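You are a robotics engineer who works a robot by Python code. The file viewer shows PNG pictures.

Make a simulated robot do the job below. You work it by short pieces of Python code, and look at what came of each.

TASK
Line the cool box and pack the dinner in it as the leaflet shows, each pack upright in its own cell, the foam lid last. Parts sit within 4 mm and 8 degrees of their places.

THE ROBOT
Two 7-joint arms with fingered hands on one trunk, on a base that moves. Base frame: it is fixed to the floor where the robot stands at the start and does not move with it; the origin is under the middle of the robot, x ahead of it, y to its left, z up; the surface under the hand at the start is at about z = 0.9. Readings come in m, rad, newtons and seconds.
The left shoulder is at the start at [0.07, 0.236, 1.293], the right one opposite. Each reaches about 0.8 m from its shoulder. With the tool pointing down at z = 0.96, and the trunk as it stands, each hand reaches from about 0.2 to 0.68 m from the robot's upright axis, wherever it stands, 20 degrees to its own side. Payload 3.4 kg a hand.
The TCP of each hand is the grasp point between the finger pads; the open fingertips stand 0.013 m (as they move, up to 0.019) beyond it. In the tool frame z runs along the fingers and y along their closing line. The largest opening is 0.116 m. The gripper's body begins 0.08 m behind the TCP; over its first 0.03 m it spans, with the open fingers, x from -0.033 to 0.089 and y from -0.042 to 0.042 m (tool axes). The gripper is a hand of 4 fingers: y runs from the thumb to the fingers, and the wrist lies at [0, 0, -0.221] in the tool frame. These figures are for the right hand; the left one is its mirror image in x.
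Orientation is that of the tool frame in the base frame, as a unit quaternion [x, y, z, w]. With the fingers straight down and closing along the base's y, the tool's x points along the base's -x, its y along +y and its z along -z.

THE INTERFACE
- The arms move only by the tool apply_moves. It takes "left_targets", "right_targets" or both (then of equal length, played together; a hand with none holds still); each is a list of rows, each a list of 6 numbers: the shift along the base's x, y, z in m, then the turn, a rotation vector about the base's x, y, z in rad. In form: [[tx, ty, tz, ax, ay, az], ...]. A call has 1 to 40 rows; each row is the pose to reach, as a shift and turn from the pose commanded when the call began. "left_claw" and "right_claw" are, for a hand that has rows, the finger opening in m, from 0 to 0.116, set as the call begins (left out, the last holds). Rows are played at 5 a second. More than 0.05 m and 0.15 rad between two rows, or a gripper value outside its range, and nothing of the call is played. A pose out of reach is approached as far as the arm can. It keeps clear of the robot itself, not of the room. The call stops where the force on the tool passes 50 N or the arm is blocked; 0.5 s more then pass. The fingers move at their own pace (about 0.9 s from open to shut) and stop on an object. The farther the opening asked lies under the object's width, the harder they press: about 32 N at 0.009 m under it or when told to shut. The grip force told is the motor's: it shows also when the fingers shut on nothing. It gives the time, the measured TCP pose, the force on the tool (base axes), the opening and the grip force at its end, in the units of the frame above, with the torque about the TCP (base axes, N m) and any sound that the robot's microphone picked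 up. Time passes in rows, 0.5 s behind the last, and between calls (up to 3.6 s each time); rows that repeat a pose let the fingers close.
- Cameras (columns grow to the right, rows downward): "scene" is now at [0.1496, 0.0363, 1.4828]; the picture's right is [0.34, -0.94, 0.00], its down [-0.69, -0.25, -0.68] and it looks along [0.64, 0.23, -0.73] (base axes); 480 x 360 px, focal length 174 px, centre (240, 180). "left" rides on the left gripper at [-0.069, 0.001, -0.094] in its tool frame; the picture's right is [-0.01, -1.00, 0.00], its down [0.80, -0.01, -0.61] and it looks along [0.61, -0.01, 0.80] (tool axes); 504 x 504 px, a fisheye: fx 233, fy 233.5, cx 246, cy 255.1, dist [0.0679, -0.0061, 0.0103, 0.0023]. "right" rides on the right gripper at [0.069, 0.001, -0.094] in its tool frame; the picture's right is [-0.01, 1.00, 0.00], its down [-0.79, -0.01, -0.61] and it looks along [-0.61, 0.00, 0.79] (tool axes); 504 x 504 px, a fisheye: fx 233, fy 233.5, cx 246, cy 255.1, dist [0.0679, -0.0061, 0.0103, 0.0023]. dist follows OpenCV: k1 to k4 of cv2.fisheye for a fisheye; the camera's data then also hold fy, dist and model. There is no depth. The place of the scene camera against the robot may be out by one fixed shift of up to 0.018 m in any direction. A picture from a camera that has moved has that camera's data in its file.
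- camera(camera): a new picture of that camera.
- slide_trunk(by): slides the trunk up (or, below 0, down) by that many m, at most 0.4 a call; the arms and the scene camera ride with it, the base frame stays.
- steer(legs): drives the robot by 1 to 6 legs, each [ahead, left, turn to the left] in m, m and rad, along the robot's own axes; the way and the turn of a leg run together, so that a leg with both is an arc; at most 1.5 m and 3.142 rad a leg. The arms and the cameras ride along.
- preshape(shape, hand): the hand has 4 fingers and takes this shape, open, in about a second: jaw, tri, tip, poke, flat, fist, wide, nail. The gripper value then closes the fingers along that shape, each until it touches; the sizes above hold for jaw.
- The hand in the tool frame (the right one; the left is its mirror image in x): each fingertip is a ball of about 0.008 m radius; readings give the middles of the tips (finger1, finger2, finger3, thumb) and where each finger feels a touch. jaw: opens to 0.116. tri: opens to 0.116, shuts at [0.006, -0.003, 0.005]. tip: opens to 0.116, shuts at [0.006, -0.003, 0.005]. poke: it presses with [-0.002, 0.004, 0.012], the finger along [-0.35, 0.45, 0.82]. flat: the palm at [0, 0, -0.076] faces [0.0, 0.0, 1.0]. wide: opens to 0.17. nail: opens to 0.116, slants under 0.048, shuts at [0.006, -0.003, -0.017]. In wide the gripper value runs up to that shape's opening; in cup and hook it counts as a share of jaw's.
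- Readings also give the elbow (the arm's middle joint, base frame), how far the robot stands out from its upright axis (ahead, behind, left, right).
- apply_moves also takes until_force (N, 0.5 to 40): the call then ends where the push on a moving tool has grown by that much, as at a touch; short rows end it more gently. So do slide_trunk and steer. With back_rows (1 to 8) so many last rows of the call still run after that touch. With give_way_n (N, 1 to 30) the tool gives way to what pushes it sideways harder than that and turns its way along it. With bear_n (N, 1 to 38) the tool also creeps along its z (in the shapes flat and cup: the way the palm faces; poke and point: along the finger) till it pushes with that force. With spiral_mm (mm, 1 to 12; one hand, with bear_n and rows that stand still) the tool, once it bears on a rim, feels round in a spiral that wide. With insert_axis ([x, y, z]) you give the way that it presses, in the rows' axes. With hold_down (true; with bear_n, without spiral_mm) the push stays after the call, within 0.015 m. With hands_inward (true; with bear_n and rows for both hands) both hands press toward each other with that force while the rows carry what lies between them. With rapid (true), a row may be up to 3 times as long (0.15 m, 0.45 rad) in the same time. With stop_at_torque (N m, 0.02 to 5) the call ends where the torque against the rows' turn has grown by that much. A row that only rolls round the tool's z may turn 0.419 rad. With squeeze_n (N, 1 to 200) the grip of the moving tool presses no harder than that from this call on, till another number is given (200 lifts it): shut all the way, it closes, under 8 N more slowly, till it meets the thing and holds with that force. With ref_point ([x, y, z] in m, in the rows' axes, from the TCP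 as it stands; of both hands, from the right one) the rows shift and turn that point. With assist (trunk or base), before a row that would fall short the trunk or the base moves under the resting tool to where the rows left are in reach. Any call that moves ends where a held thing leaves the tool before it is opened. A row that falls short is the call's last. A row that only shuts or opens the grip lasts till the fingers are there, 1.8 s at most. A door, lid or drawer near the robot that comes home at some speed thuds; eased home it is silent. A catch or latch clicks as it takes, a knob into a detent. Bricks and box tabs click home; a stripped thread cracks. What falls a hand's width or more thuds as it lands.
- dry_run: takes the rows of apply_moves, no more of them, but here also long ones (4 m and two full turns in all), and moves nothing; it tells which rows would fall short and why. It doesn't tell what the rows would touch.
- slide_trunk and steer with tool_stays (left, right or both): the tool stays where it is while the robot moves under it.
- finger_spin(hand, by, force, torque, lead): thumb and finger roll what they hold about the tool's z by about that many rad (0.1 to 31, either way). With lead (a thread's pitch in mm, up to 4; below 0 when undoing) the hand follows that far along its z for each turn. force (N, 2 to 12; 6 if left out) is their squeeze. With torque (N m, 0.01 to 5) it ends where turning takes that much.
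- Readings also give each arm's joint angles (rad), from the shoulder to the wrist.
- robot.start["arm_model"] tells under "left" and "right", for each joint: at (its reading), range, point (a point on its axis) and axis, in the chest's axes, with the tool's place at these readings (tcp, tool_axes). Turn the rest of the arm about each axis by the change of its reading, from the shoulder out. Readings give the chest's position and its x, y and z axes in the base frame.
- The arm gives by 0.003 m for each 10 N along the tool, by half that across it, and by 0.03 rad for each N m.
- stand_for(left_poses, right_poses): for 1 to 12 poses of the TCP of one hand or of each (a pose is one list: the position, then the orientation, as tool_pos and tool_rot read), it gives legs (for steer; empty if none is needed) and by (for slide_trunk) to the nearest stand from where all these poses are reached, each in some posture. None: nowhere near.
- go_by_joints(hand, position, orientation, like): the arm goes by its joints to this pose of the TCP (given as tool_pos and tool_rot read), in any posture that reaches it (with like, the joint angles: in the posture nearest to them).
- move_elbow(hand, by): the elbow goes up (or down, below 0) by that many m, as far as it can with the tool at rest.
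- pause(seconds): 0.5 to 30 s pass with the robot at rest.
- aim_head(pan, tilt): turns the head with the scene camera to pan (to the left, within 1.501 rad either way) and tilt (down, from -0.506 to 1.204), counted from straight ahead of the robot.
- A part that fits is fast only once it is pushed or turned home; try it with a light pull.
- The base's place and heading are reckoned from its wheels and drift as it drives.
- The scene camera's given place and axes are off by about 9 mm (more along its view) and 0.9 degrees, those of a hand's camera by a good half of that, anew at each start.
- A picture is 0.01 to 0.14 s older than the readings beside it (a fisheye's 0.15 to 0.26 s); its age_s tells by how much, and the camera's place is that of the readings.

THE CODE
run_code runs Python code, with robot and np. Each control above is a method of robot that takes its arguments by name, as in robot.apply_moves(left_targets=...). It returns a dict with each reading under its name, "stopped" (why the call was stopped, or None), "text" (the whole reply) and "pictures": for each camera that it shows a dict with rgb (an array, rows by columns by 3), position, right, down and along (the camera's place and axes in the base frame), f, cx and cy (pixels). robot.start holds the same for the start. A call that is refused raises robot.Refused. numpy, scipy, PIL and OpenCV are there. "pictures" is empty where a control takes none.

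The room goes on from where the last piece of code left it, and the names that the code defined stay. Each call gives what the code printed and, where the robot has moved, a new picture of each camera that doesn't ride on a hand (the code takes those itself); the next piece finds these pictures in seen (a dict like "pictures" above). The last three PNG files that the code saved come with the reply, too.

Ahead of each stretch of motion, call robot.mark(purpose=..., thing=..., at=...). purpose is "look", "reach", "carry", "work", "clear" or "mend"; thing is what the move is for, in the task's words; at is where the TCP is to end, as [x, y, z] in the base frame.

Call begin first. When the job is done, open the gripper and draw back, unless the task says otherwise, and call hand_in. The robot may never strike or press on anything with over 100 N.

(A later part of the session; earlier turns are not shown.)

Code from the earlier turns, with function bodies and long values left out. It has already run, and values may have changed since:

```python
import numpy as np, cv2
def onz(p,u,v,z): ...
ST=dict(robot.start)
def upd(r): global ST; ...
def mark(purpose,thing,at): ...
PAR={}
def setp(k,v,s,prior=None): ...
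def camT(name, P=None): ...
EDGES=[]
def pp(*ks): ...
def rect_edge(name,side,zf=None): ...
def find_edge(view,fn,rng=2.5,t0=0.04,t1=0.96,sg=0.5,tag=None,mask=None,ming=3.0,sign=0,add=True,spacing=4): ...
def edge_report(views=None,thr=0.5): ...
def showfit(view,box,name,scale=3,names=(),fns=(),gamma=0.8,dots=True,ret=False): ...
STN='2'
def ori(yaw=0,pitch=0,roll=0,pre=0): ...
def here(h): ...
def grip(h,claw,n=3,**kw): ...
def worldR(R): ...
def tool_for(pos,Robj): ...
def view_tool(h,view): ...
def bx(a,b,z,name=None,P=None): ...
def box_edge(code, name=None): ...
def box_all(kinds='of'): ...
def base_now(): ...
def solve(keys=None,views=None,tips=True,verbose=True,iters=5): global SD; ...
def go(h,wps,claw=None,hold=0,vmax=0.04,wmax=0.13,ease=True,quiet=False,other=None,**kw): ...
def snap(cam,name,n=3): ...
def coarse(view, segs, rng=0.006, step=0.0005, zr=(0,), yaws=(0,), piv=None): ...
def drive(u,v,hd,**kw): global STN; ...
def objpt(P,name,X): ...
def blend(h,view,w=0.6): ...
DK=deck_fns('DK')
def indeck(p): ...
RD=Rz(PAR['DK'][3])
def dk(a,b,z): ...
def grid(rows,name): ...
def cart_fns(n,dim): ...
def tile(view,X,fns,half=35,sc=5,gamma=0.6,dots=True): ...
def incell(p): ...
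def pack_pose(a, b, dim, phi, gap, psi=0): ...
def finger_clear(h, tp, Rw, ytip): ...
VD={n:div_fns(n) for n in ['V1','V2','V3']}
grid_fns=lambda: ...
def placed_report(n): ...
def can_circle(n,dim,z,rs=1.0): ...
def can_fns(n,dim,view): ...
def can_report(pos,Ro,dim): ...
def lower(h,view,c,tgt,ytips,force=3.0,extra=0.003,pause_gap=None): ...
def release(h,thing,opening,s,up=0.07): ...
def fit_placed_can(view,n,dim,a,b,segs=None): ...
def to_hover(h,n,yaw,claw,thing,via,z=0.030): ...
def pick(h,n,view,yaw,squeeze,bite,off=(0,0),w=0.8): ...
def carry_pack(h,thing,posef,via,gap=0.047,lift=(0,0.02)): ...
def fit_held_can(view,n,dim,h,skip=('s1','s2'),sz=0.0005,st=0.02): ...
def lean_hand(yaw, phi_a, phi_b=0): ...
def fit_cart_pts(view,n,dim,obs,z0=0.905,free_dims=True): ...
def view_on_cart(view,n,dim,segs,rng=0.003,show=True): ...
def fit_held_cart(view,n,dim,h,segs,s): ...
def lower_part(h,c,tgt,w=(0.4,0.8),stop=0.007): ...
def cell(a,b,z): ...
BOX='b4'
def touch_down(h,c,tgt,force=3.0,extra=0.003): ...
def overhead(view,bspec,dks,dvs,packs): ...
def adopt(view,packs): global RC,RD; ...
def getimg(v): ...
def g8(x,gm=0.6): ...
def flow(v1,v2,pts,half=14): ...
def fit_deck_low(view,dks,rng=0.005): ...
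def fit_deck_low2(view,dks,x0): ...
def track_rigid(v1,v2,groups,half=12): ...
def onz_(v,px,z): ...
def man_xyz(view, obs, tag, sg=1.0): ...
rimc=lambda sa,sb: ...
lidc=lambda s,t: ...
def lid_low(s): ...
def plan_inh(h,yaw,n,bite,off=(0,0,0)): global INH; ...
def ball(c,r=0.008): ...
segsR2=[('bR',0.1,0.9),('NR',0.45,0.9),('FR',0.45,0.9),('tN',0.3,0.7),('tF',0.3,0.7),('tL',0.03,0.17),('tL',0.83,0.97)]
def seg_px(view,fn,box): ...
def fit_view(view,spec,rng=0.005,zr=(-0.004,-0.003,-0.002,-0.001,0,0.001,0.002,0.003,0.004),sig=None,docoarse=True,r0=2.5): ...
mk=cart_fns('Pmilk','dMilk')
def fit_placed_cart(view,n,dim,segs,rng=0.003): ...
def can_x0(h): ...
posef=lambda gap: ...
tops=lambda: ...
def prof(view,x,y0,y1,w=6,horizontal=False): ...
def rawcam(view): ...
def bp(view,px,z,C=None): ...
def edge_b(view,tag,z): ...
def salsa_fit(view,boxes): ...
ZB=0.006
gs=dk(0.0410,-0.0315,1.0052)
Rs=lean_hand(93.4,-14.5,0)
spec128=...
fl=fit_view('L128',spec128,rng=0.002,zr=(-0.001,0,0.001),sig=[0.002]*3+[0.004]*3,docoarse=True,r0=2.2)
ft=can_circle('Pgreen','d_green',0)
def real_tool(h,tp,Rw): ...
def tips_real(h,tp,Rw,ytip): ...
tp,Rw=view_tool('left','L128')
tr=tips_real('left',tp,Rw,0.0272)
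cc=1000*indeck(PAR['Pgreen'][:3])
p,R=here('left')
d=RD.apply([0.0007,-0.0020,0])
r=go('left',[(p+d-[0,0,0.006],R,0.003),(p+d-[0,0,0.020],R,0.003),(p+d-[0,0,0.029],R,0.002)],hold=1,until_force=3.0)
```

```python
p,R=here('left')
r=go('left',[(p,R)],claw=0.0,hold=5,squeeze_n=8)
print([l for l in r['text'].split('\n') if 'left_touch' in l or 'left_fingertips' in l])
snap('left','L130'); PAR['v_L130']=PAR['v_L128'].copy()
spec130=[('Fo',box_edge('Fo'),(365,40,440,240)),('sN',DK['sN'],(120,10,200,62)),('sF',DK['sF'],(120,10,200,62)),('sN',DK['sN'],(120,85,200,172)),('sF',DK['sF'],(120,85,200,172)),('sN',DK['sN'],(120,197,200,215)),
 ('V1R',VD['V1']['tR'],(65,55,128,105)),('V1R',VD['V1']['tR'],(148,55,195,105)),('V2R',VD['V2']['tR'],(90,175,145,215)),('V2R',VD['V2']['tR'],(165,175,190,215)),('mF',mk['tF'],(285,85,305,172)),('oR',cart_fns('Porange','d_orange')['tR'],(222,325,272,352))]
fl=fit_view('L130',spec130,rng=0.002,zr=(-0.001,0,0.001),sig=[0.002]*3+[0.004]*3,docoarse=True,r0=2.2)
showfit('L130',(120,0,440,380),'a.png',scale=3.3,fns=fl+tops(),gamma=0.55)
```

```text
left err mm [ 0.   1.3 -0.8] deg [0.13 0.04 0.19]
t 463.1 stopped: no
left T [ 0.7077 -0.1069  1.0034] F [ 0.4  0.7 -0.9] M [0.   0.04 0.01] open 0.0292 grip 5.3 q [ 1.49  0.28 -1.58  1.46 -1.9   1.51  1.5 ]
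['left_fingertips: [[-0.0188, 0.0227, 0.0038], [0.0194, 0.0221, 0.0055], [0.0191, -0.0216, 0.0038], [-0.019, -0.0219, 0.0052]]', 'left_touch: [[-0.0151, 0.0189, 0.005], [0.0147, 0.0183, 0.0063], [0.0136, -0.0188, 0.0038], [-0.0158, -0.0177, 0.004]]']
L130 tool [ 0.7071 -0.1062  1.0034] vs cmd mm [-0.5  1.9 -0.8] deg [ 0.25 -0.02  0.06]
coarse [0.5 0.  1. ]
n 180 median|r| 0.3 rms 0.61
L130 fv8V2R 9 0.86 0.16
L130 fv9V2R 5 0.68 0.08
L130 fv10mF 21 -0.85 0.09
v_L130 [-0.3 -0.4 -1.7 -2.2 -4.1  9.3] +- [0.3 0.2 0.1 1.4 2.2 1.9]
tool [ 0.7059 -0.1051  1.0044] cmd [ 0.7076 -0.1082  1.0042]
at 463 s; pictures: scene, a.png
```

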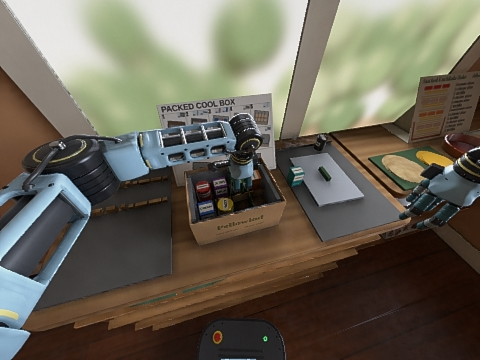

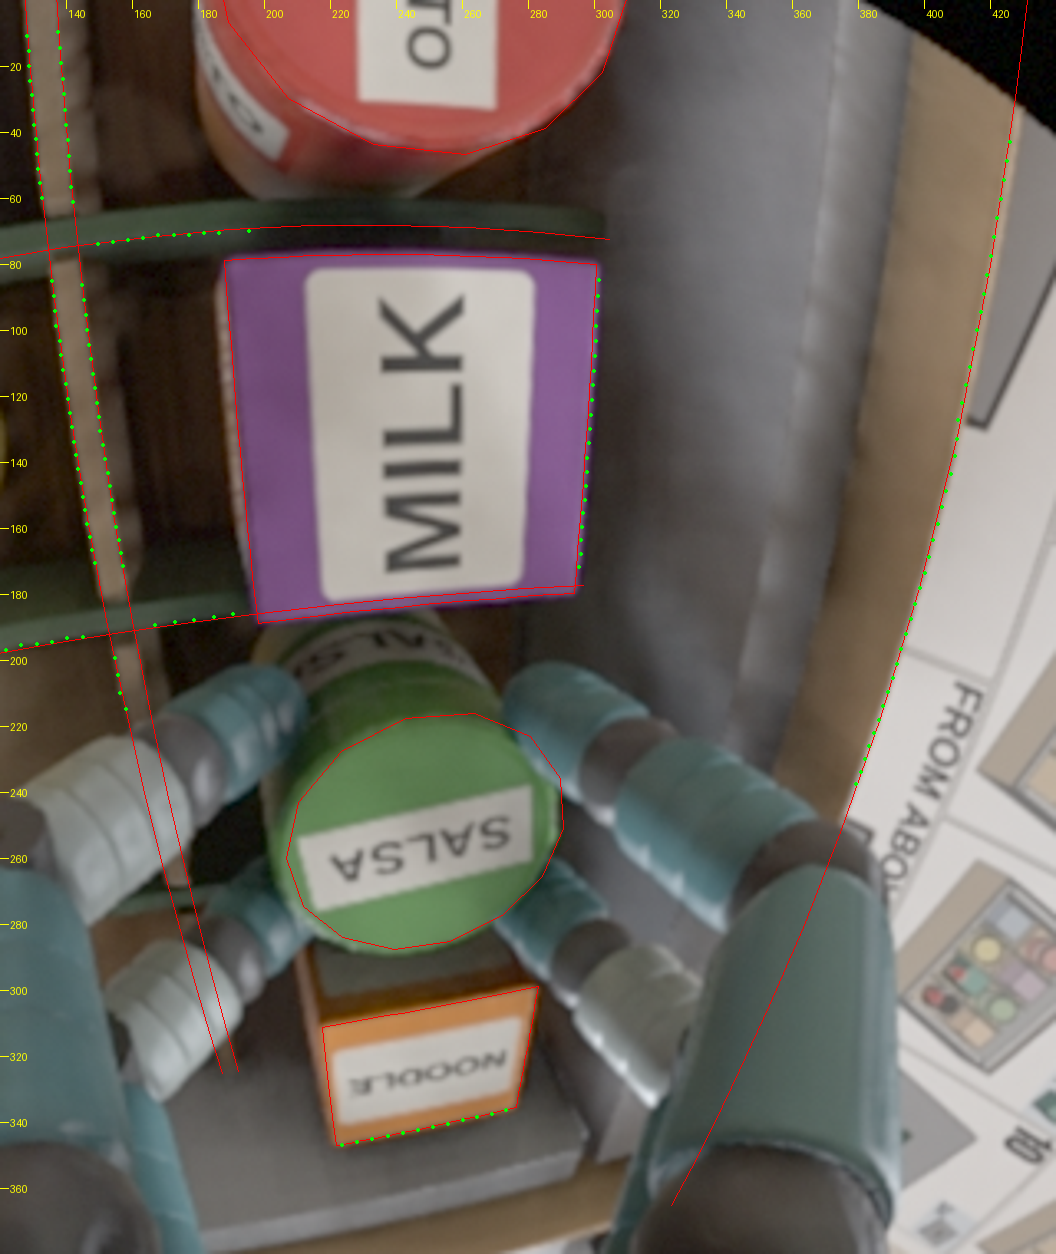

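```python
p,R=here('left'); d=RD.apply([0.0,0.0046,0])
mark('mend','salsa can',p+d)
r=go('left',[(p+d,R,0.0012)],hold=1,until_force=4)
print([l for l in r['text'].split('\n') if 'left_touch' in l or 'left_fingertips' in l])
snap('left','L131'); PAR['v_L131']=PAR['v_L130'].copy()
fl=fit_view('L131',spec130,rng=0.002,zr=(-0.001,0,0.001),sig=[0.002]*3+[0.004]*3,docoarse=True,r0=2.2)
old=PAR['Pgreen'].copy()
for v in('L130','L131'):
    f=can_circle('Pgreen','d_green',0); d_=coarse(v,[seg_px(v,f,(205,262,275,295)),seg_px(v,f,(235,205,275,228))],rng=0.005,step=0.0003); print(v,(1000*indeck(PAR['Pgreen'][:3]+d_)).round(1))
showfit('L131',(120,0,440,380),'a.png',scale=3.3,fns=fl+tops(),gamma=0.55)
```

```text
left err mm [-1.   0.4 -1. ] deg [0.13 0.04 0.19]
t 464.5 stopped: no
left T [ 0.7064 -0.1031  1.0032] F [-0.6 -0.6  0.7] M [-0.07  0.08  0.01] open 0.0292 grip 5.8 q [ 1.49  0.3  -1.58  1.48 -1.9   1.51  1.51]
['left_fingertips: [[-0.0188, 0.0227, 0.0038], [0.0184, 0.0214, 0.0037], [0.0191, -0.0216, 0.0038], [-0.019, -0.0219, 0.0052]]', 'left_touch: [[-0.0137, 0.0189, 0.0047], [0.0154, 0.0181, 0.0061], [0.0145, -0.0185, 0.0044], [-0.0152, -0.0176, 0.0036]]']
L131 tool [ 0.7066 -0.1019  1.0035] vs cmd mm [-0.8  1.6 -0.7] deg [ 0.08 -0.02  0.16]
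coarse [0.5 0.  0. ]
n 174 median|r| 0.36 rms 0.61
L131 fv8V2R 9 0.83 0.16
L131 fv9V2R 5 0.61 0.18
L131 fv10mF 20 -0.85 0.1
v_L131 [-0.6 -0.4 -1.5 -1.9 -5.7 10.6] +- [0.3 0.2 0.1 1.3 2.3 1.8]
tool [ 0.705  -0.101   1.0043] cmd [ 0.7073 -0.1036  1.0042]
L130 [ 42.5 -34.   61.3]
L131 [ 41.2 -29.8  61.3]
at 465 s; pictures: scene, a.png
```

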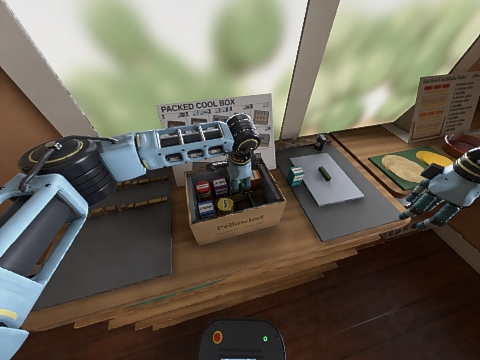

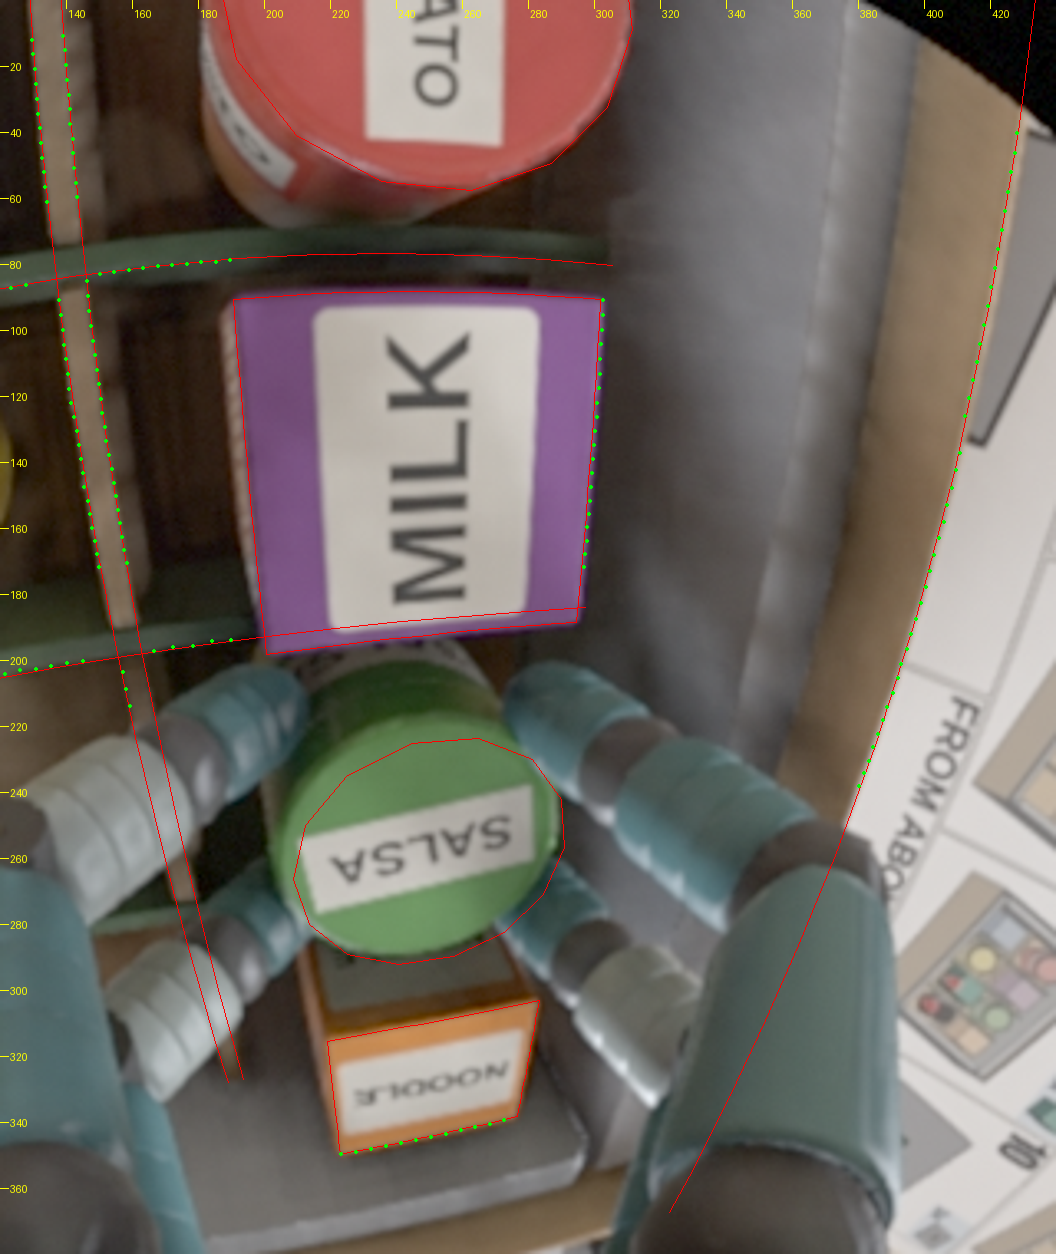

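```python
p,R=here('left'); top=bx(0.005,-0.02,1.085)
mark('clear','salsa can',top)
grip('left',0.039,n=2,quiet=True)
r=go('left',[(p+RD.apply([0.0006,0,0.012]),R,0.004),(p+[0,0,0.034],R,0.01),(top,ori(93.4),0.025)],hold=1)
snap('left','L132'); PAR['v_L132']=PAR['v_L123'].copy()*0.7
setp('Pgreen',np.r_[dk(0.0425,-0.029,1.0042),0,0,0],[0.005,0.005,0.0003,1e-4,1e-4,1e-4])
showfit('L132',(60,0,460,400),'a.png',scale=3.2,fns=grid_fns()+[box_edge(s+'o') for s in 'NFLR']+tops(),gamma=0.55,dots=False)
```

```text
left err mm [-0.3 -0.  -0.4] deg [ 0.07 -0.09  0.23]
t 468.1 stopped: no
left T [ 0.6695 -0.0974  1.0846] F [-0.8  0.2  0.2] M [ 0.01 -0.04 -0.03] open 0.0388 grip 0.0 q [ 1.57  0.3  -1.41  1.42 -1.6   1.72  1.43]
L132 tool [ 0.6698 -0.0974  1.0844] vs cmd mm [-0.1 -0.1 -0.6] deg [ 0.19 -0.18  0.15]
at 468 s; pictures: scene, a.png
```

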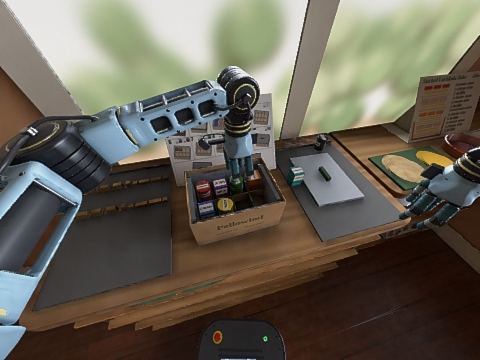

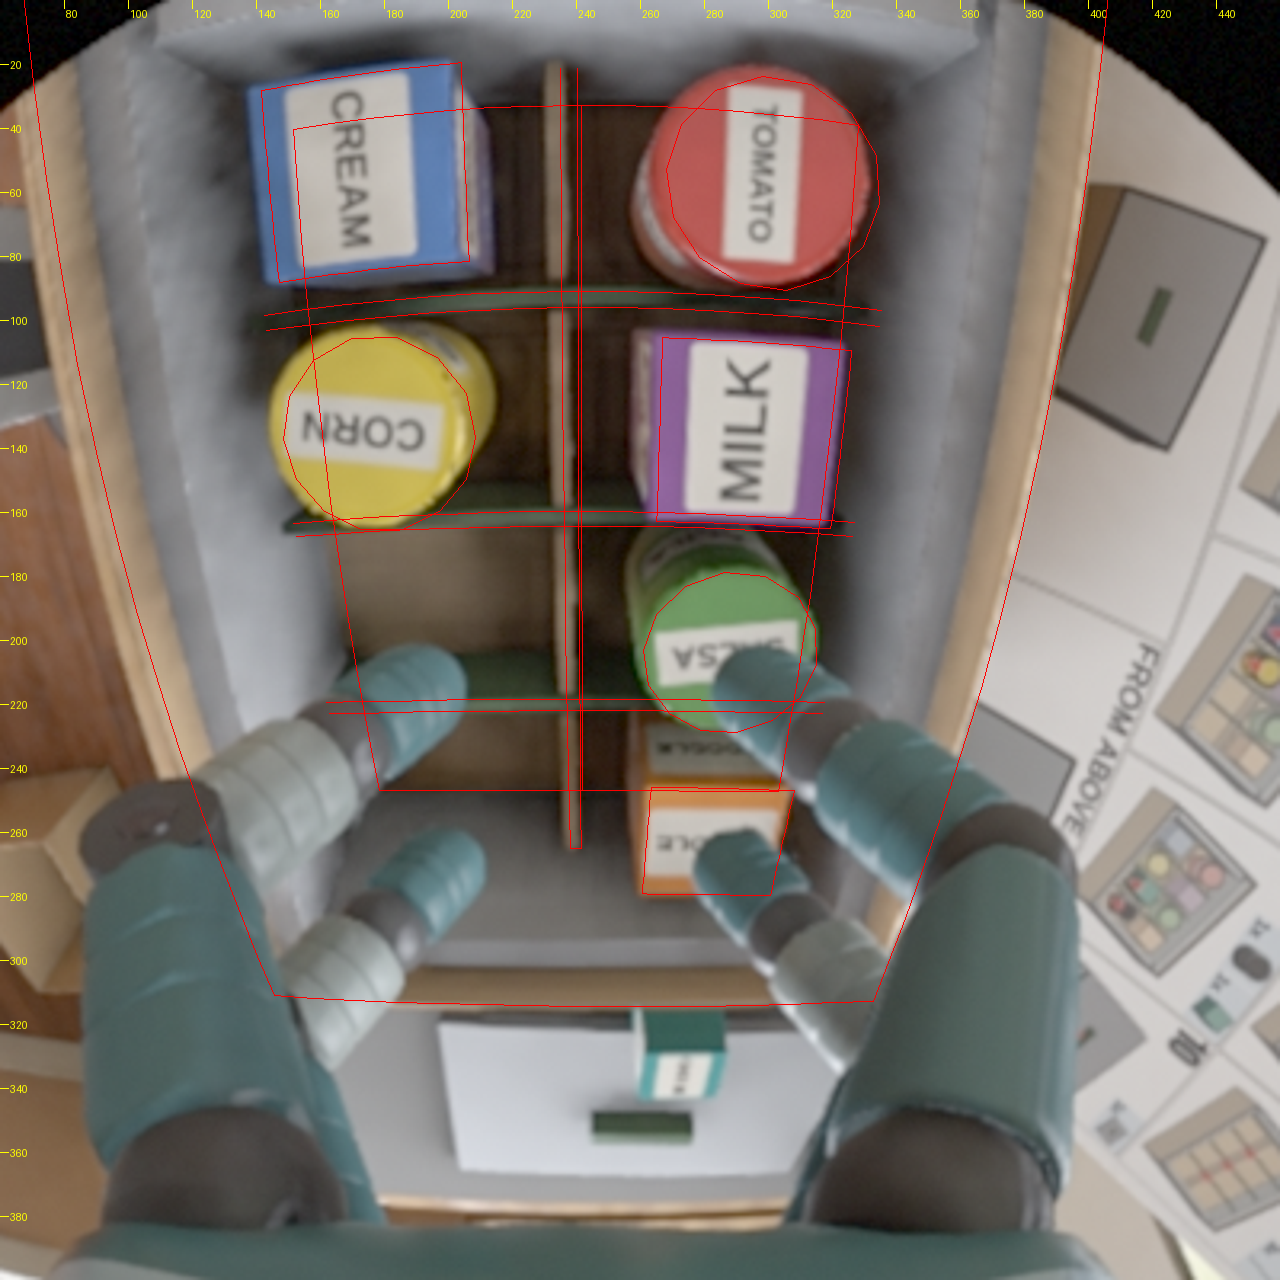

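```python
spec132=[('No',box_edge('No'),(60,40,125,235)),('Fo',box_edge('Fo'),(355,25,410,225)),('Ro',box_edge('Ro'),(190,300,295,325)),('sN',DK['sN'],(220,25,250,85)),('sF',DK['sF'],(220,25,250,85)),('sN',DK['sN'],(220,100,250,152)),('sF',DK['sF'],(220,100,250,152)),('sN',DK['sN'],(220,170,250,210)),('sF',DK['sF'],(220,170,250,210)),('sF',DK['sF'],(220,228,250,262)),('sN',DK['sN'],(220,228,250,262)),
 ('V1R',VD['V1']['tR'],(205,80,275,105)),('V1L',VD['V1']['tL'],(215,80,265,105)),('V2R',VD['V2']['tR'],(195,155,258,175)),('V3R',VD['V3']['tR'],(208,212,258,230))]
fl=fit_view('L132',spec132,rng=0.003,zr=(-0.002,-0.001,0,0.001),sig=[0.002]*3+[0.004]*3,docoarse=True,r0=2.2)
CS=[('tN',0.1,0.9),('tF',0.1,0.9),('tL',0.02,0.17),('tL',0.83,0.98),('tR',0.02,0.17),('tR',0.83,0.98)]
for n,dm in [('Pblue','d_blue'),('Pmilk','dMilk')]:
    setp(n,PAR[n],[0.004,0.004,0.001,0.05,1e-4,1e-4]); fit_placed_cart('L132',n,dm,CS)
def fit_can_top(view,n,dim,boxes,zs=0.001):
    f=can_circle(n,dim,0); setp(n,np.r_[PAR[n][:3],0,0,0],[0.005,0.005,zs,1e-4,1e-4,1e-4])
    sg=[s for s in [seg_px(view,f,b) for b in boxes] if s]; PAR[n]=PAR[n]+np.r_[coarse(view,sg,rng=0.003,step=0.0003),0,0,0]
    for it in range(2):
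        for i,s in enumerate(sg): find_edge(view,s[0],t0=s[1],t1=s[2],tag=n+'_c%d'%i,rng=1.8,ming=1.2,spacing=3)
        solve(keys=[n],views=[view],tips=False,verbose=False)
    placed_report(n)
fit_can_top('L132','Pred','d_red',[(270,10,340,50),(300,50,340,95),(255,30,285,85)])
fit_can_top('L132','Pcorn','d_corn',[(135,100,180,135),(135,135,200,170),(190,115,215,150)])
fit_can_top('L132','Pgreen','d_green',[(255,205,282,235),(295,175,320,202),(262,172,295,195)])
showfit('L132',(120,0,360,320),'a.png',scale=4,fns=fl+tops(),gamma=0.55)
```

```text
coarse [-2.5  0.5  1. ]
n 229 median|r| 0.42 rms 0.6
L132 fv3sN 14 0.51 0.09
L132 fv9sF 8 -0.69 0.17
v_L132 [ 3.1 -0.2 -0.3  4.6 -2.7 10. ] +- [0.7 0.4 0.2 1.9 2.7 2. ]
tool [ 0.6725 -0.0964  1.0841] cmd [ 0.6698 -0.0974  1.085 ]
Pblue cell frame [-39.1  86.7  69.7] box [ -38.9   87.7 1011.7] deck [-39.4  85.7  69.3] yaw 0.4
Pmilk cell frame [43.2 29.3 64.9] box [  43.4   30.2 1006.9] deck [43.  28.3 64.4] yaw 0.3
Pred cell frame [43.7 85.5 62.4] box [  43.9   86.5 1004.4] deck [43.4 84.5 62. ] yaw -3.4
Pcorn cell frame [-44.3  30.5  61.3] box [ -44.1   31.5 1003.3] deck [-44.5  29.5  60.9] yaw -3.4
Pgreen cell frame [ 44. -28.  62.] box [  44.2  -27.  1004. ] deck [ 43.8 -29.   61.6] yaw -3.4
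at 468 s; pictures: a.png
```

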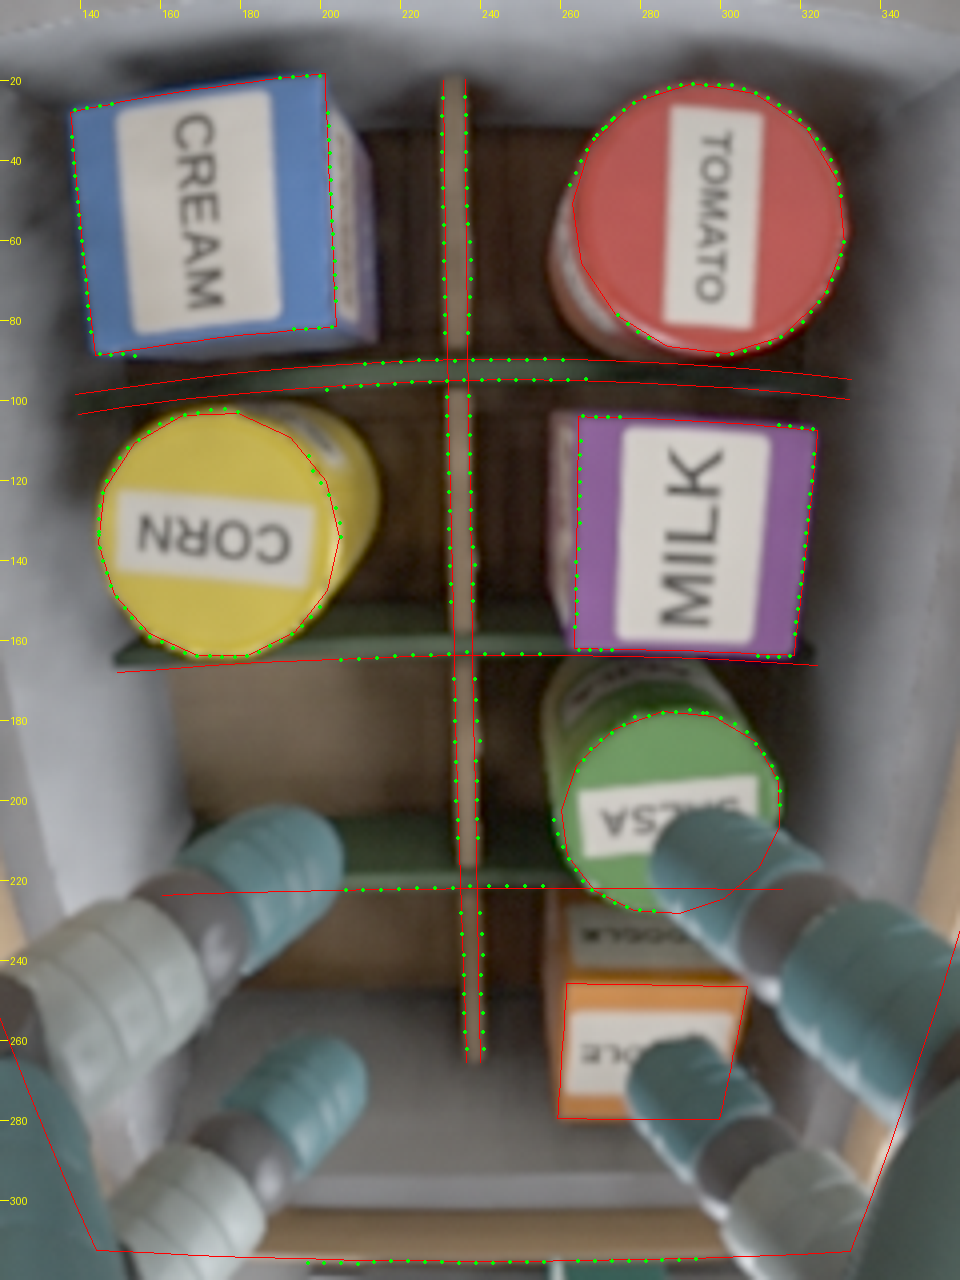

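```python
setp('Pblue',np.r_[dk(-0.0405,0.0862,1.0088),PAR['Pblue'][3],0,0],[0.001,0.001,0.0005,0.02,1e-4,1e-4])
park=np.array([0.555,0.155,1.07])
mark('clear','salsa can',park)
r=go('left',[(np.array([0.62,0.02,1.088]),ori(92),0.045),(park,ori(90),0.04)],quiet=True)
mark('reach','cheese carton',PAR['teal'][:3])
r=drive(0.168,-0.335,45)
upd(robot.aim_head(pan=-0.85,tilt=0.85))
print(base_now())
snap('scene','S133'); snap('right','R133')
fl=box_all()+[rect_edge('lid',s) for s in 'NFLR']+list(cart_fns('teal','d_teal').values())
showfit('R133',(0,0,504,420),'a.png',scale=3,fns=fl,gamma=0.7,dots=False)
```

```text
base front at most 0.44
[]
t 473.3 stopped: None
left T [0.2194 0.0742 1.0682] F [-0.   0.2 -0.3] M [-0.05  0.01 -0.01] open 0.0388 grip 0.1 q [ 1.43  1.36 -1.29  2.43 -1.48  1.69  1.32]
right T [ 0.7361 -0.3453  1.0733] F [-0.1 -0.3 -0.2] M [-0.02 -0.02 -0.03] open 0.0535 grip 0.1 q [ 1.48  1.56 -1.36  1.98 -1.53  1.68  1.16]
base [ 0.1664 -0.3336] hd 45.28 chest z 1.2585
(np.float64(0.16637605227628158), np.float64(-0.3336447372018314), np.float64(45.275535052106044), 1.257)
R133 tool [ 0.7363 -0.3462  1.0737]
at 475 s; pictures: scene, a.png
```

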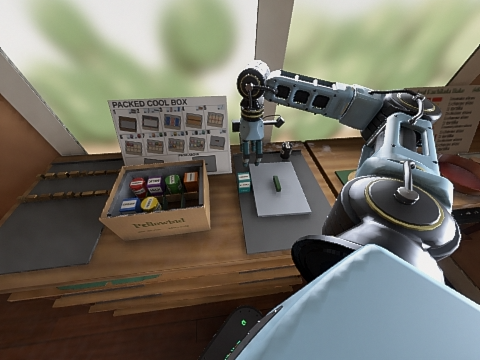

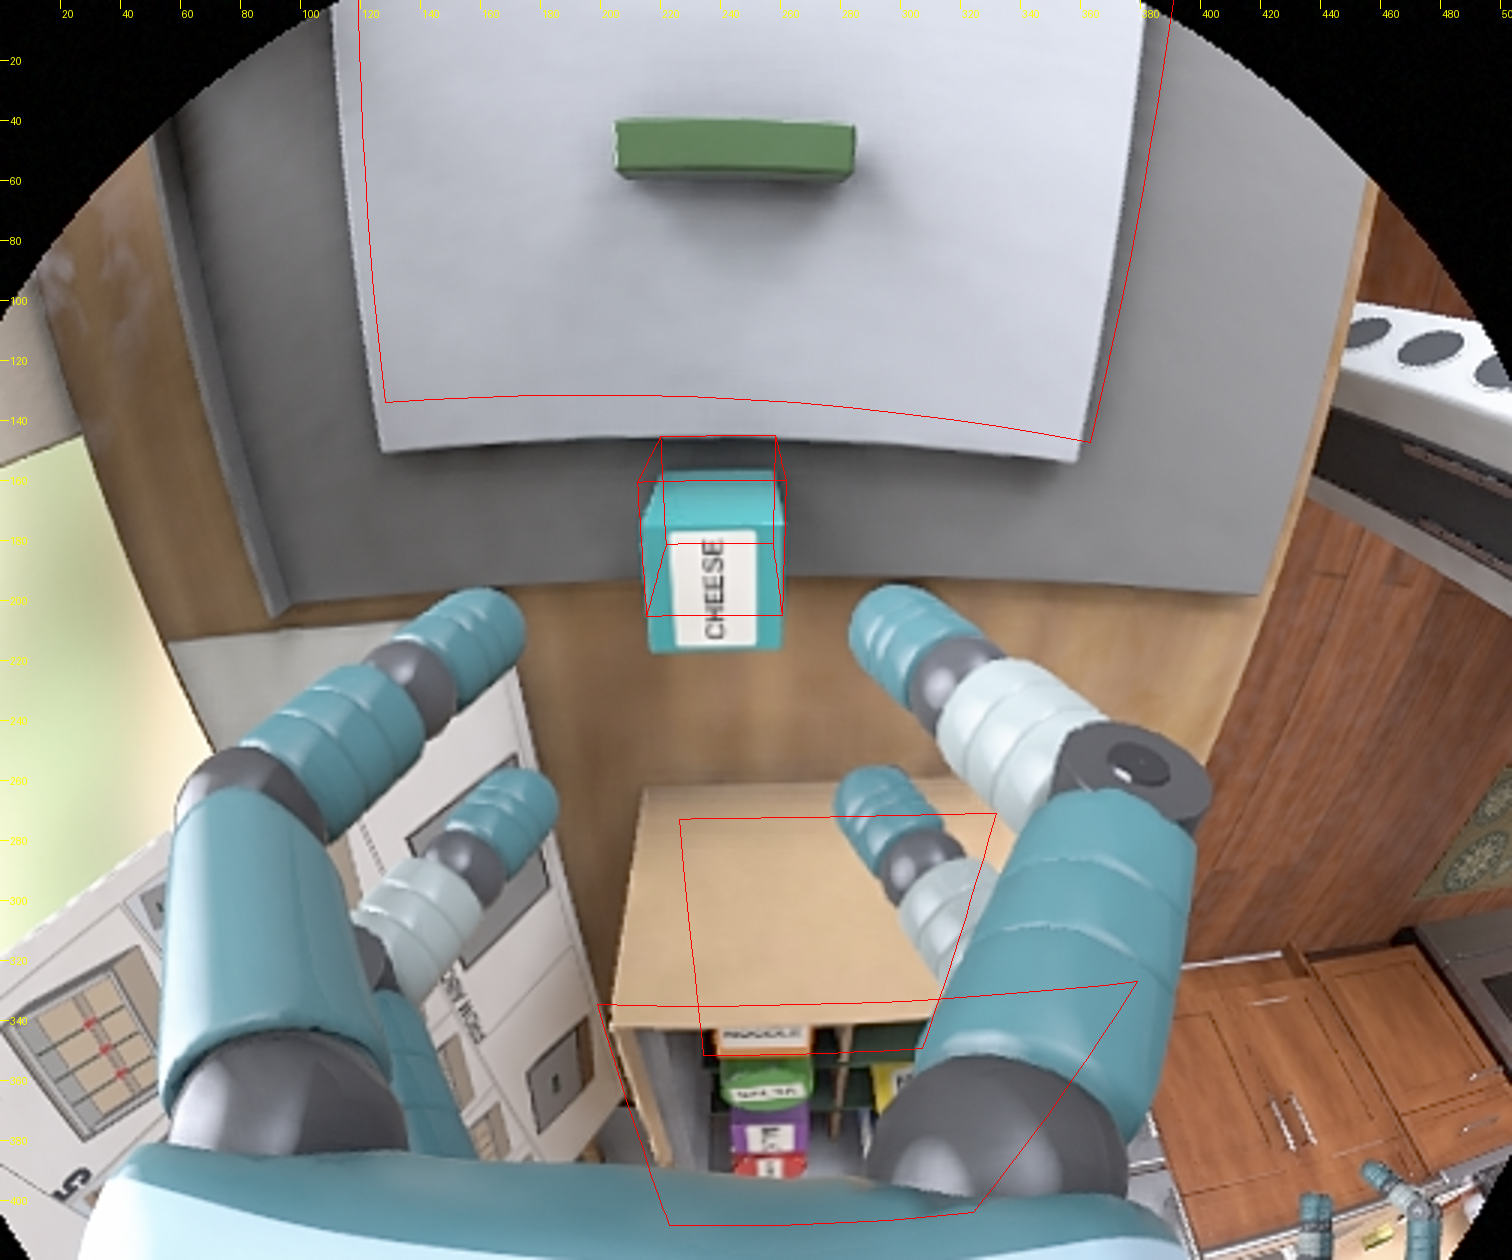

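```python
tc=lambda k: (lambda P: objpt(P,'teal',np.array(k,float)*P['d_teal']*[0.5,0.5,-1]))
bot=lambda sa,sb: (lambda P: bx(sa*P['rim'][3]/2,sb*P['rim'][4]/2,P['tablez'][0],BOX,P))
man_xyz('R133',[(lidc('F',1),(127.3,150.5)),(lidc('N',1),(359,154)),(rimc(1,-1),(203.5,340.5)),(bot(1,-1),(214.3,262.3)),(tc((1,1,0)),(216,217.5)),(tc((-1,1,0)),(260.3,216.5))],'init')
solve(keys=['st_'+STN],views=['R133'],tips=False); pp('st_'+STN)
EDGES[:]=[x for x in EDGES if x['tag']!='init']
ft_=cart_fns('teal','d_teal')
spec133=[('lidF',rect_edge('lid','F'),(100,20,140,145)),('lidN',rect_edge('lid','N'),(350,20,390,148)),('lidL',rect_edge('lid','L'),(135,130,350,160)),('VFR',box_edge('VFR'),(195,268,225,335)),('Ri',box_edge('Ri'),(212,330,305,350)),('Rb',box_edge('Rb'),(218,255,278,270)),('Fo',box_edge('Fo'),(195,345,230,385))]
for it in range(3):
    for i,(nm,fn,b) in enumerate(spec133):
        s=seg_px('R133',fn,b)
        if s: find_edge('R133',fn,t0=s[1],t1=s[2],tag='fv%d%s'%(i,nm),rng=2.5-0.4*it,ming=2)
    solve(keys=['st_'+STN,'v_R133'],views=['R133'],tips=False)
edge_report(['R133']); pp('st_'+STN,'v_R133')
showfit('R133',(90,0,410,400),'a.png',scale=3.4,fns=[s[1] for s in spec133]+list(ft_.values()),gamma=0.7)
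```

```text
n 12 median|r| 0.81 rms 0.99
st_8 [22.7  4.9  1.6] +- [1.2 0.6 5.1]
n 163 median|r| 0.23 rms 0.67
n 162 median|r| 0.22 rms 0.65
n 163 median|r| 0.22 rms 0.62
R133 fv4Ri 23 -0.26 0.76
R133 fv5Rb 14 -1.28 0.9
st_8 [22.3  3.6 -2.2] +- [1.2 1.1 1.9]
v_R133 [-0.  -0.1 -0.  -2.4  0.2  0.4] +- [1.  0.8 0.6 1.2 1.5 1.5]
at 475 s; pictures: a.png
```

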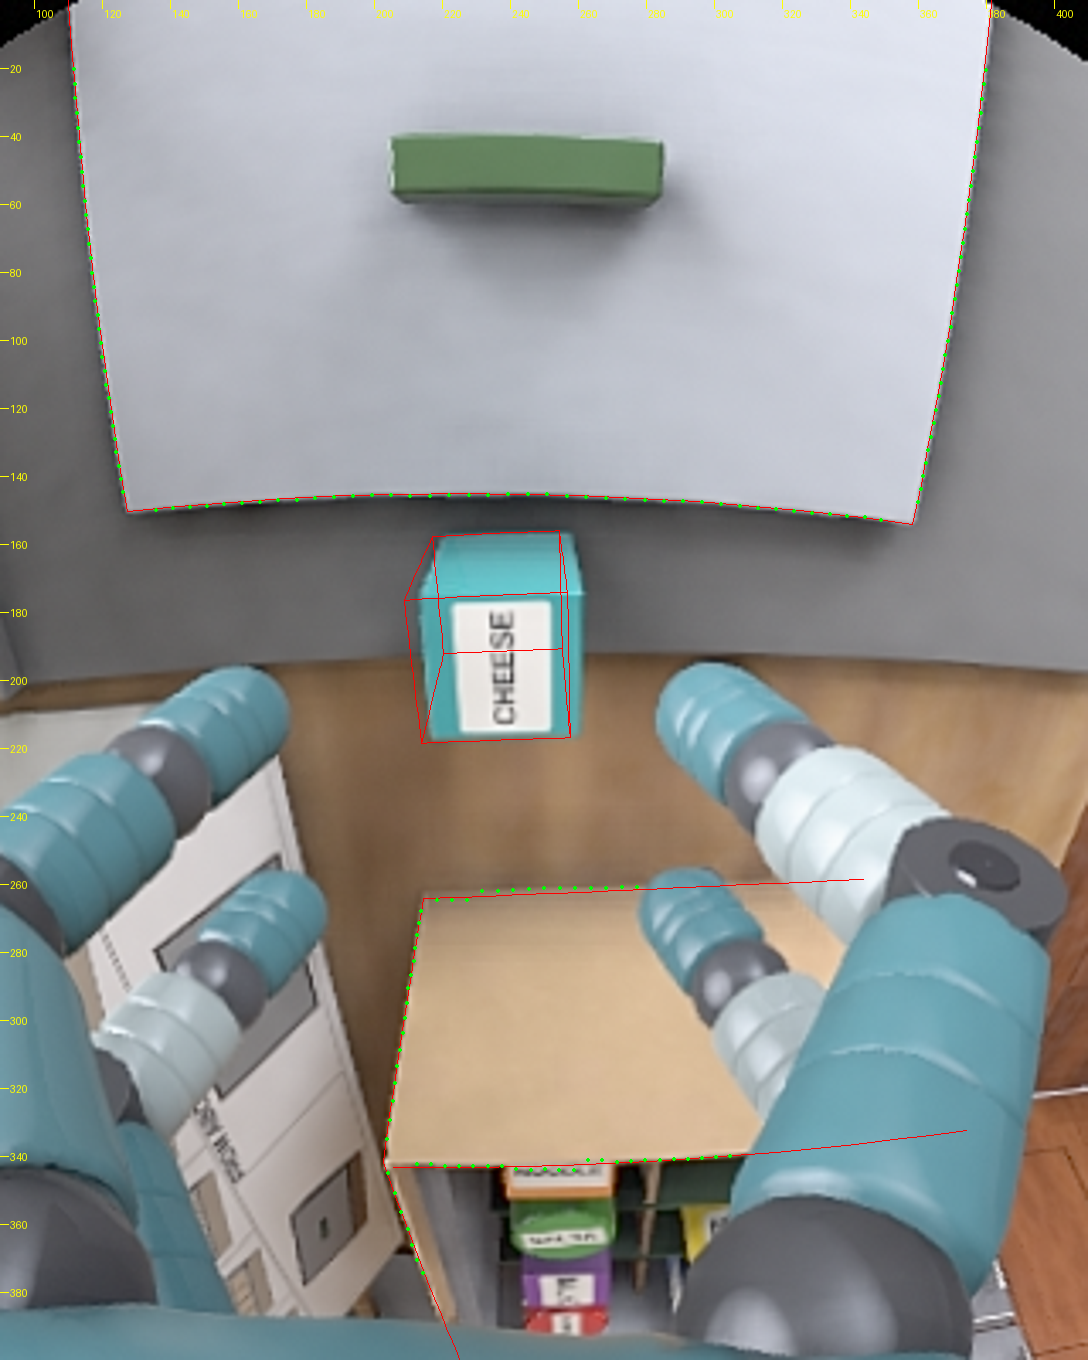

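```python
setp('st_'+STN,PAR['st_'+STN],[0.001,0.001,0.002])
fit_cart_pts('R133','teal','d_teal',{(1,-1,0):(213,175),(-1,-1,0):(261.8,174),(1,1,0):(216,217.5),(-1,1,0):(260.3,216.5),(1,-1,1):(220,157),(-1,-1,1):(258,156.5)})
setp('d_hd',[0.065,0.014,0.015],[0.003]*3); setp('hd',[0.727,-0.476,0.931,-0.016,0,0],[0.005,0.005,0.003,0.05,1e-4,1e-4])
C=camT('R133')
for z in (0.928,0.932,0.936): print(z,[ (1000*onz(C,*q,z)[:2]).round(1).tolist() for q in [(204.8,39.5),(285,41.5),(204.5,56.5),(285,58)]])
print('base',[ (1000*onz(C,*q,0.9166)[:2]).round(1).tolist() for q in [(209,59.5),(281,60.3)]])
def fclear(h,tp,Rw,ytip): return finger_clear(h,real_tool(h,tp,Rw),Rw,ytip)
def tips_real(h,tp,Rw,ytip): 
    t=real_tool(h,tp,Rw); return np.array([1000*indeck(t+Rw.apply([sx*0.019,sy*ytip,0.0047])) for sx in(-1,1) for sy in(-1,1)]).round(1)
plan_inh('right',90+np.degrees(PAR['teal'][3]),'teal',0.0035,off=np.array([0.0008,-0.001,0]))
for phi in (7,8,9):
    pos,Ro=pack_pose(-0.043,-0.029,'d_teal',phi,0.0005,0); tp,Rb=tool_for(pos,Ro)
    print(phi,fclear('right',tp,worldR(Rb),0.026),fclear('right',tp,worldR(Rb),0.0305))
```

```text
teal [ 731.5 -344.8  970.5] yaw 0.7 dims [42.4 42.2 65.5] max res px 0.35 in tool [-15.5   1.5 103.3]
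0.928 [[760.9, -484.7], [690.1, -483.0], [761.7, -469.1], [689.5, -467.8]]
0.932 [[760.3, -483.8], [690.6, -482.1], [761.1, -468.4], [690.1, -467.2]]
0.936 [[759.7, -482.9], [691.2, -481.3], [760.4, -467.8], [690.6, -466.6]]
base [[759.3, -467.8], [691.6, -467.2]]
7 {'front': 4.4} {'front': 1.6}
8 {'front': 6.0} {'front': 3.2}
9 {'front': 7.7} {'front': 4.9}
at 475 s; pictures: none, as the robot has not moved
```

```python
yaw_t=90+np.degrees(PAR['teal'][3]); Rg=ori(yaw_t)
hov=PAR['teal'][:3]+[0.0008,-0.001,0.030]
mark('reach','cheese carton',PAR['teal'][:3])
r=go('right',[(hov+[0,0,0.02],Rg,0.025),(hov,Rg,0.008)],hold=1)
snap('right','R134')
grid([[tile('R134',PAR['teal'][:3]-[0,0,0.01],list(cart_fns('teal','d_teal').values()),70,8,0.7)]],'a.png')
```

```text
right err mm [-0.   0.8  0.8] deg [0.19 0.13 0.3 ]
t 476.6 stopped: no
right T [ 0.7323 -0.345   1.0013] F [-0.8 -0.1  0.4] M [ 0.01 -0.    0.  ] open 0.0535 grip 0.2 q [ 1.34  1.52 -1.44  1.96 -1.62  1.48  1.18]
R134 tool [ 0.7332 -0.345   1.0015] vs cmd mm [0.8 0.8 1. ] deg [0.03 0.09 0.28]
at 477 s; pictures: scene, a.png
```

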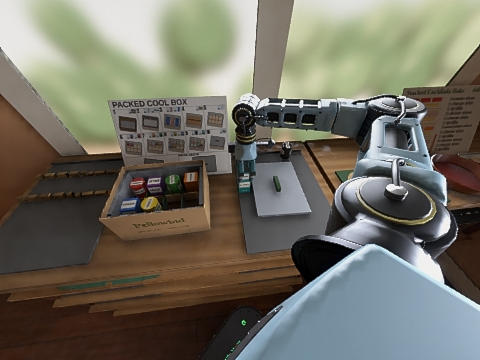

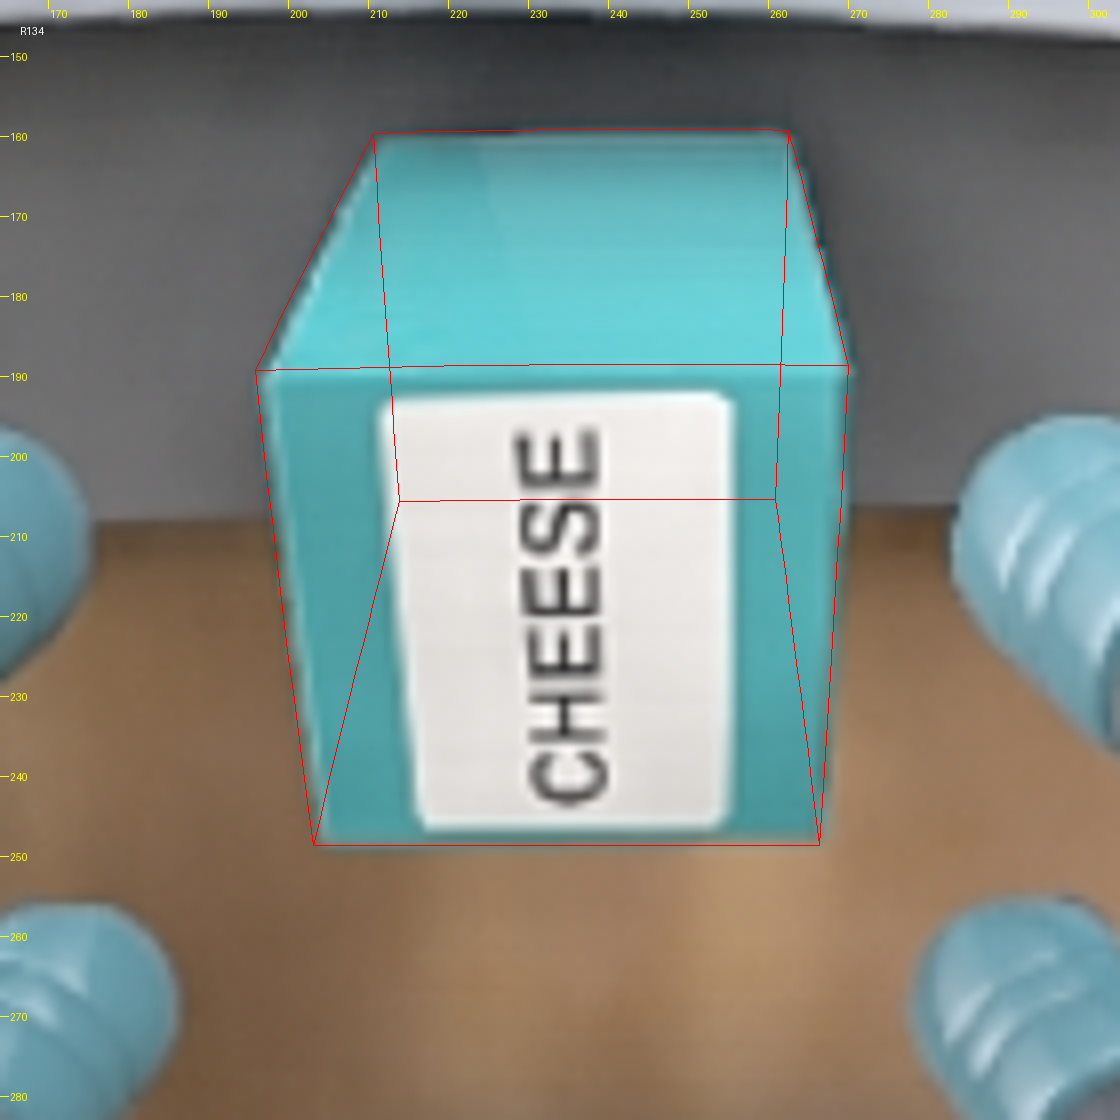

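```python
fit_cart_pts('R134','teal','d_teal',{(1,-1,0):(196.5,189.5),(-1,-1,0):(270.5,189),(1,1,0):(203.8,249.2),(-1,1,0):(267,249),(1,-1,1):(210.5,159.6),(-1,-1,1):(262.6,159.2)})
blend('right','R134',0.7)
yaw_t=90+np.degrees(PAR['teal'][3])-0.1; Rg=ori(yaw_t)
g=np.r_[PAR['teal'][:2]+[0.0008,-0.0008],PAR['teal'][2]-0.004+0.005]
mark('reach','cheese carton',g)
r=go('right',[(g+[0,0,0.016],Rg,0.006),(g,Rg,0.005)],hold=1)
snap('right','R135')
segsR3=[('bR',0.1,0.9),('NR',0.1,0.9),('FR',0.1,0.9),('tN',0.3,0.7),('tF',0.3,0.7),('tL',0.03,0.15),('tL',0.85,0.97)]
view_on_cart('R135','teal','d_teal',segsR3,show=True)
```

```text
teal [ 731.2 -344.7  970.7] yaw 0.9 dims [42.3 42.3 65.7] max res px 0.49 in tool [-0.3  1.9 30.7]
right err mm [ 1.  -1.   0.6] deg [ 0.16 -0.03  0.24]
t 478.3 stopped: no
right T [ 0.7331 -0.3466  0.9723] F [ 0.2 -0.3 -0.1] M [-0.04 -0.03 -0.04] open 0.0535 grip 0.1 q [ 1.28  1.51 -1.48  1.95 -1.66  1.4   1.18]
R135 tool [ 0.7333 -0.3465  0.9713] vs cmd mm [ 1.3 -1.  -0.4] deg [-0.02  0.06  0.27]
n 59 median|r| 0.22 rms 0.43
tool [ 0.733  -0.3461  0.9732] cmd [ 0.732  -0.3455  0.9717] in tool [-1.5  1.7  2.5]
at 478 s; pictures: scene, a.png
```

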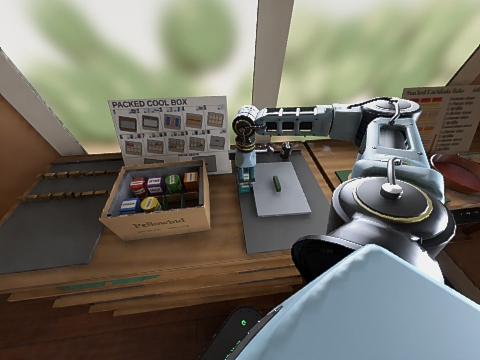

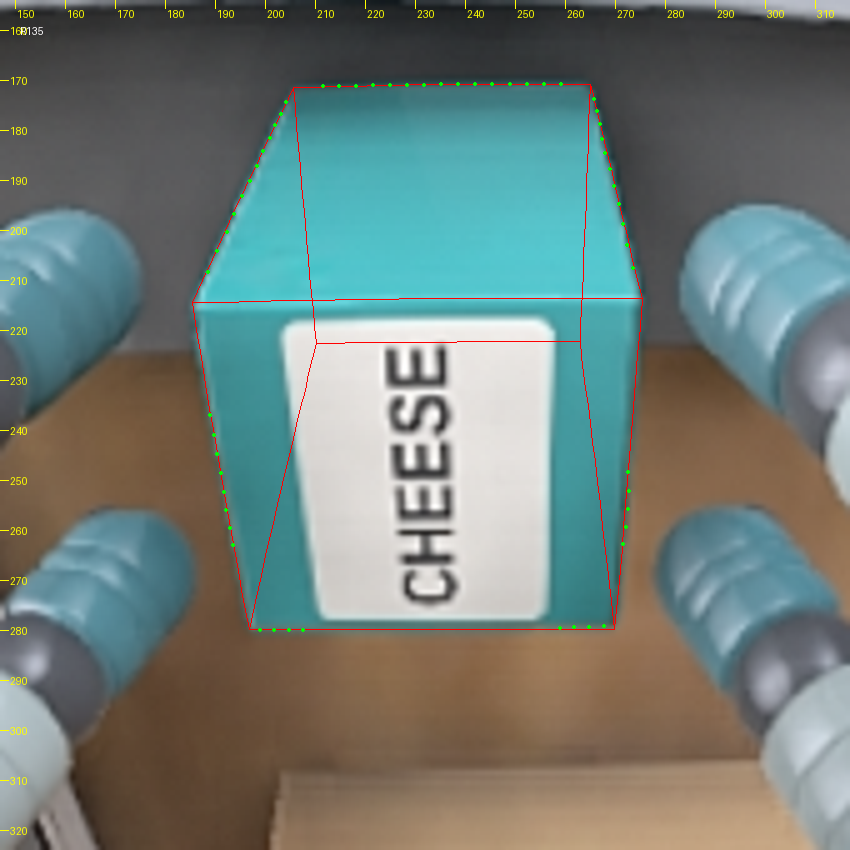

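```python
p,R=here('right')
r=go('right',[(p+[-0.0007,0.0005,-0.001],R)],claw=0.0,hold=5,squeeze_n=14); print([l for l in r['text'].split('\n') if 'right_touch' in l or 'right_fingertips' in l])
snap('right','R136')
view_on_cart('R136','teal','d_teal',segsR2,show=True)
```

```text
right err mm [-1.2 -0.3 -0.1] deg [ 0.16 -0.03  0.24]
t 479.8 stopped: no
right T [ 0.7301 -0.3454  0.9706] F [-0.2  0.2  1. ] M [ 0.06  0.01 -0.03] open 0.0368 grip 14.1 q [ 1.28  1.51 -1.48  1.95 -1.66  1.39  1.19]
['right_fingertips: [[0.0184, 0.0268, 0.0055], [-0.019, 0.0264, 0.0045], [-0.019, -0.0263, 0.0032], [0.0186, -0.025, 0.0039]]', 'right_touch: [[0.0187, 0.0219, 0.0051], [-0.0198, 0.0227, 0.0049], [-0.0193, -0.0202, 0.0039], [0.0188, -0.0196, 0.0039]]']
R136 tool [ 0.7312 -0.3452  0.9703] vs cmd mm [-0.1 -0.2 -0.5] deg [0.09 0.1  0.14]
n 47 median|r| 0.31 rms 0.5
tool [ 0.7321 -0.3455  0.9712] cmd [ 0.7313 -0.345   0.9707] in tool [-0.8  0.9  0.5]
at 480 s; pictures: scene, a.png
```

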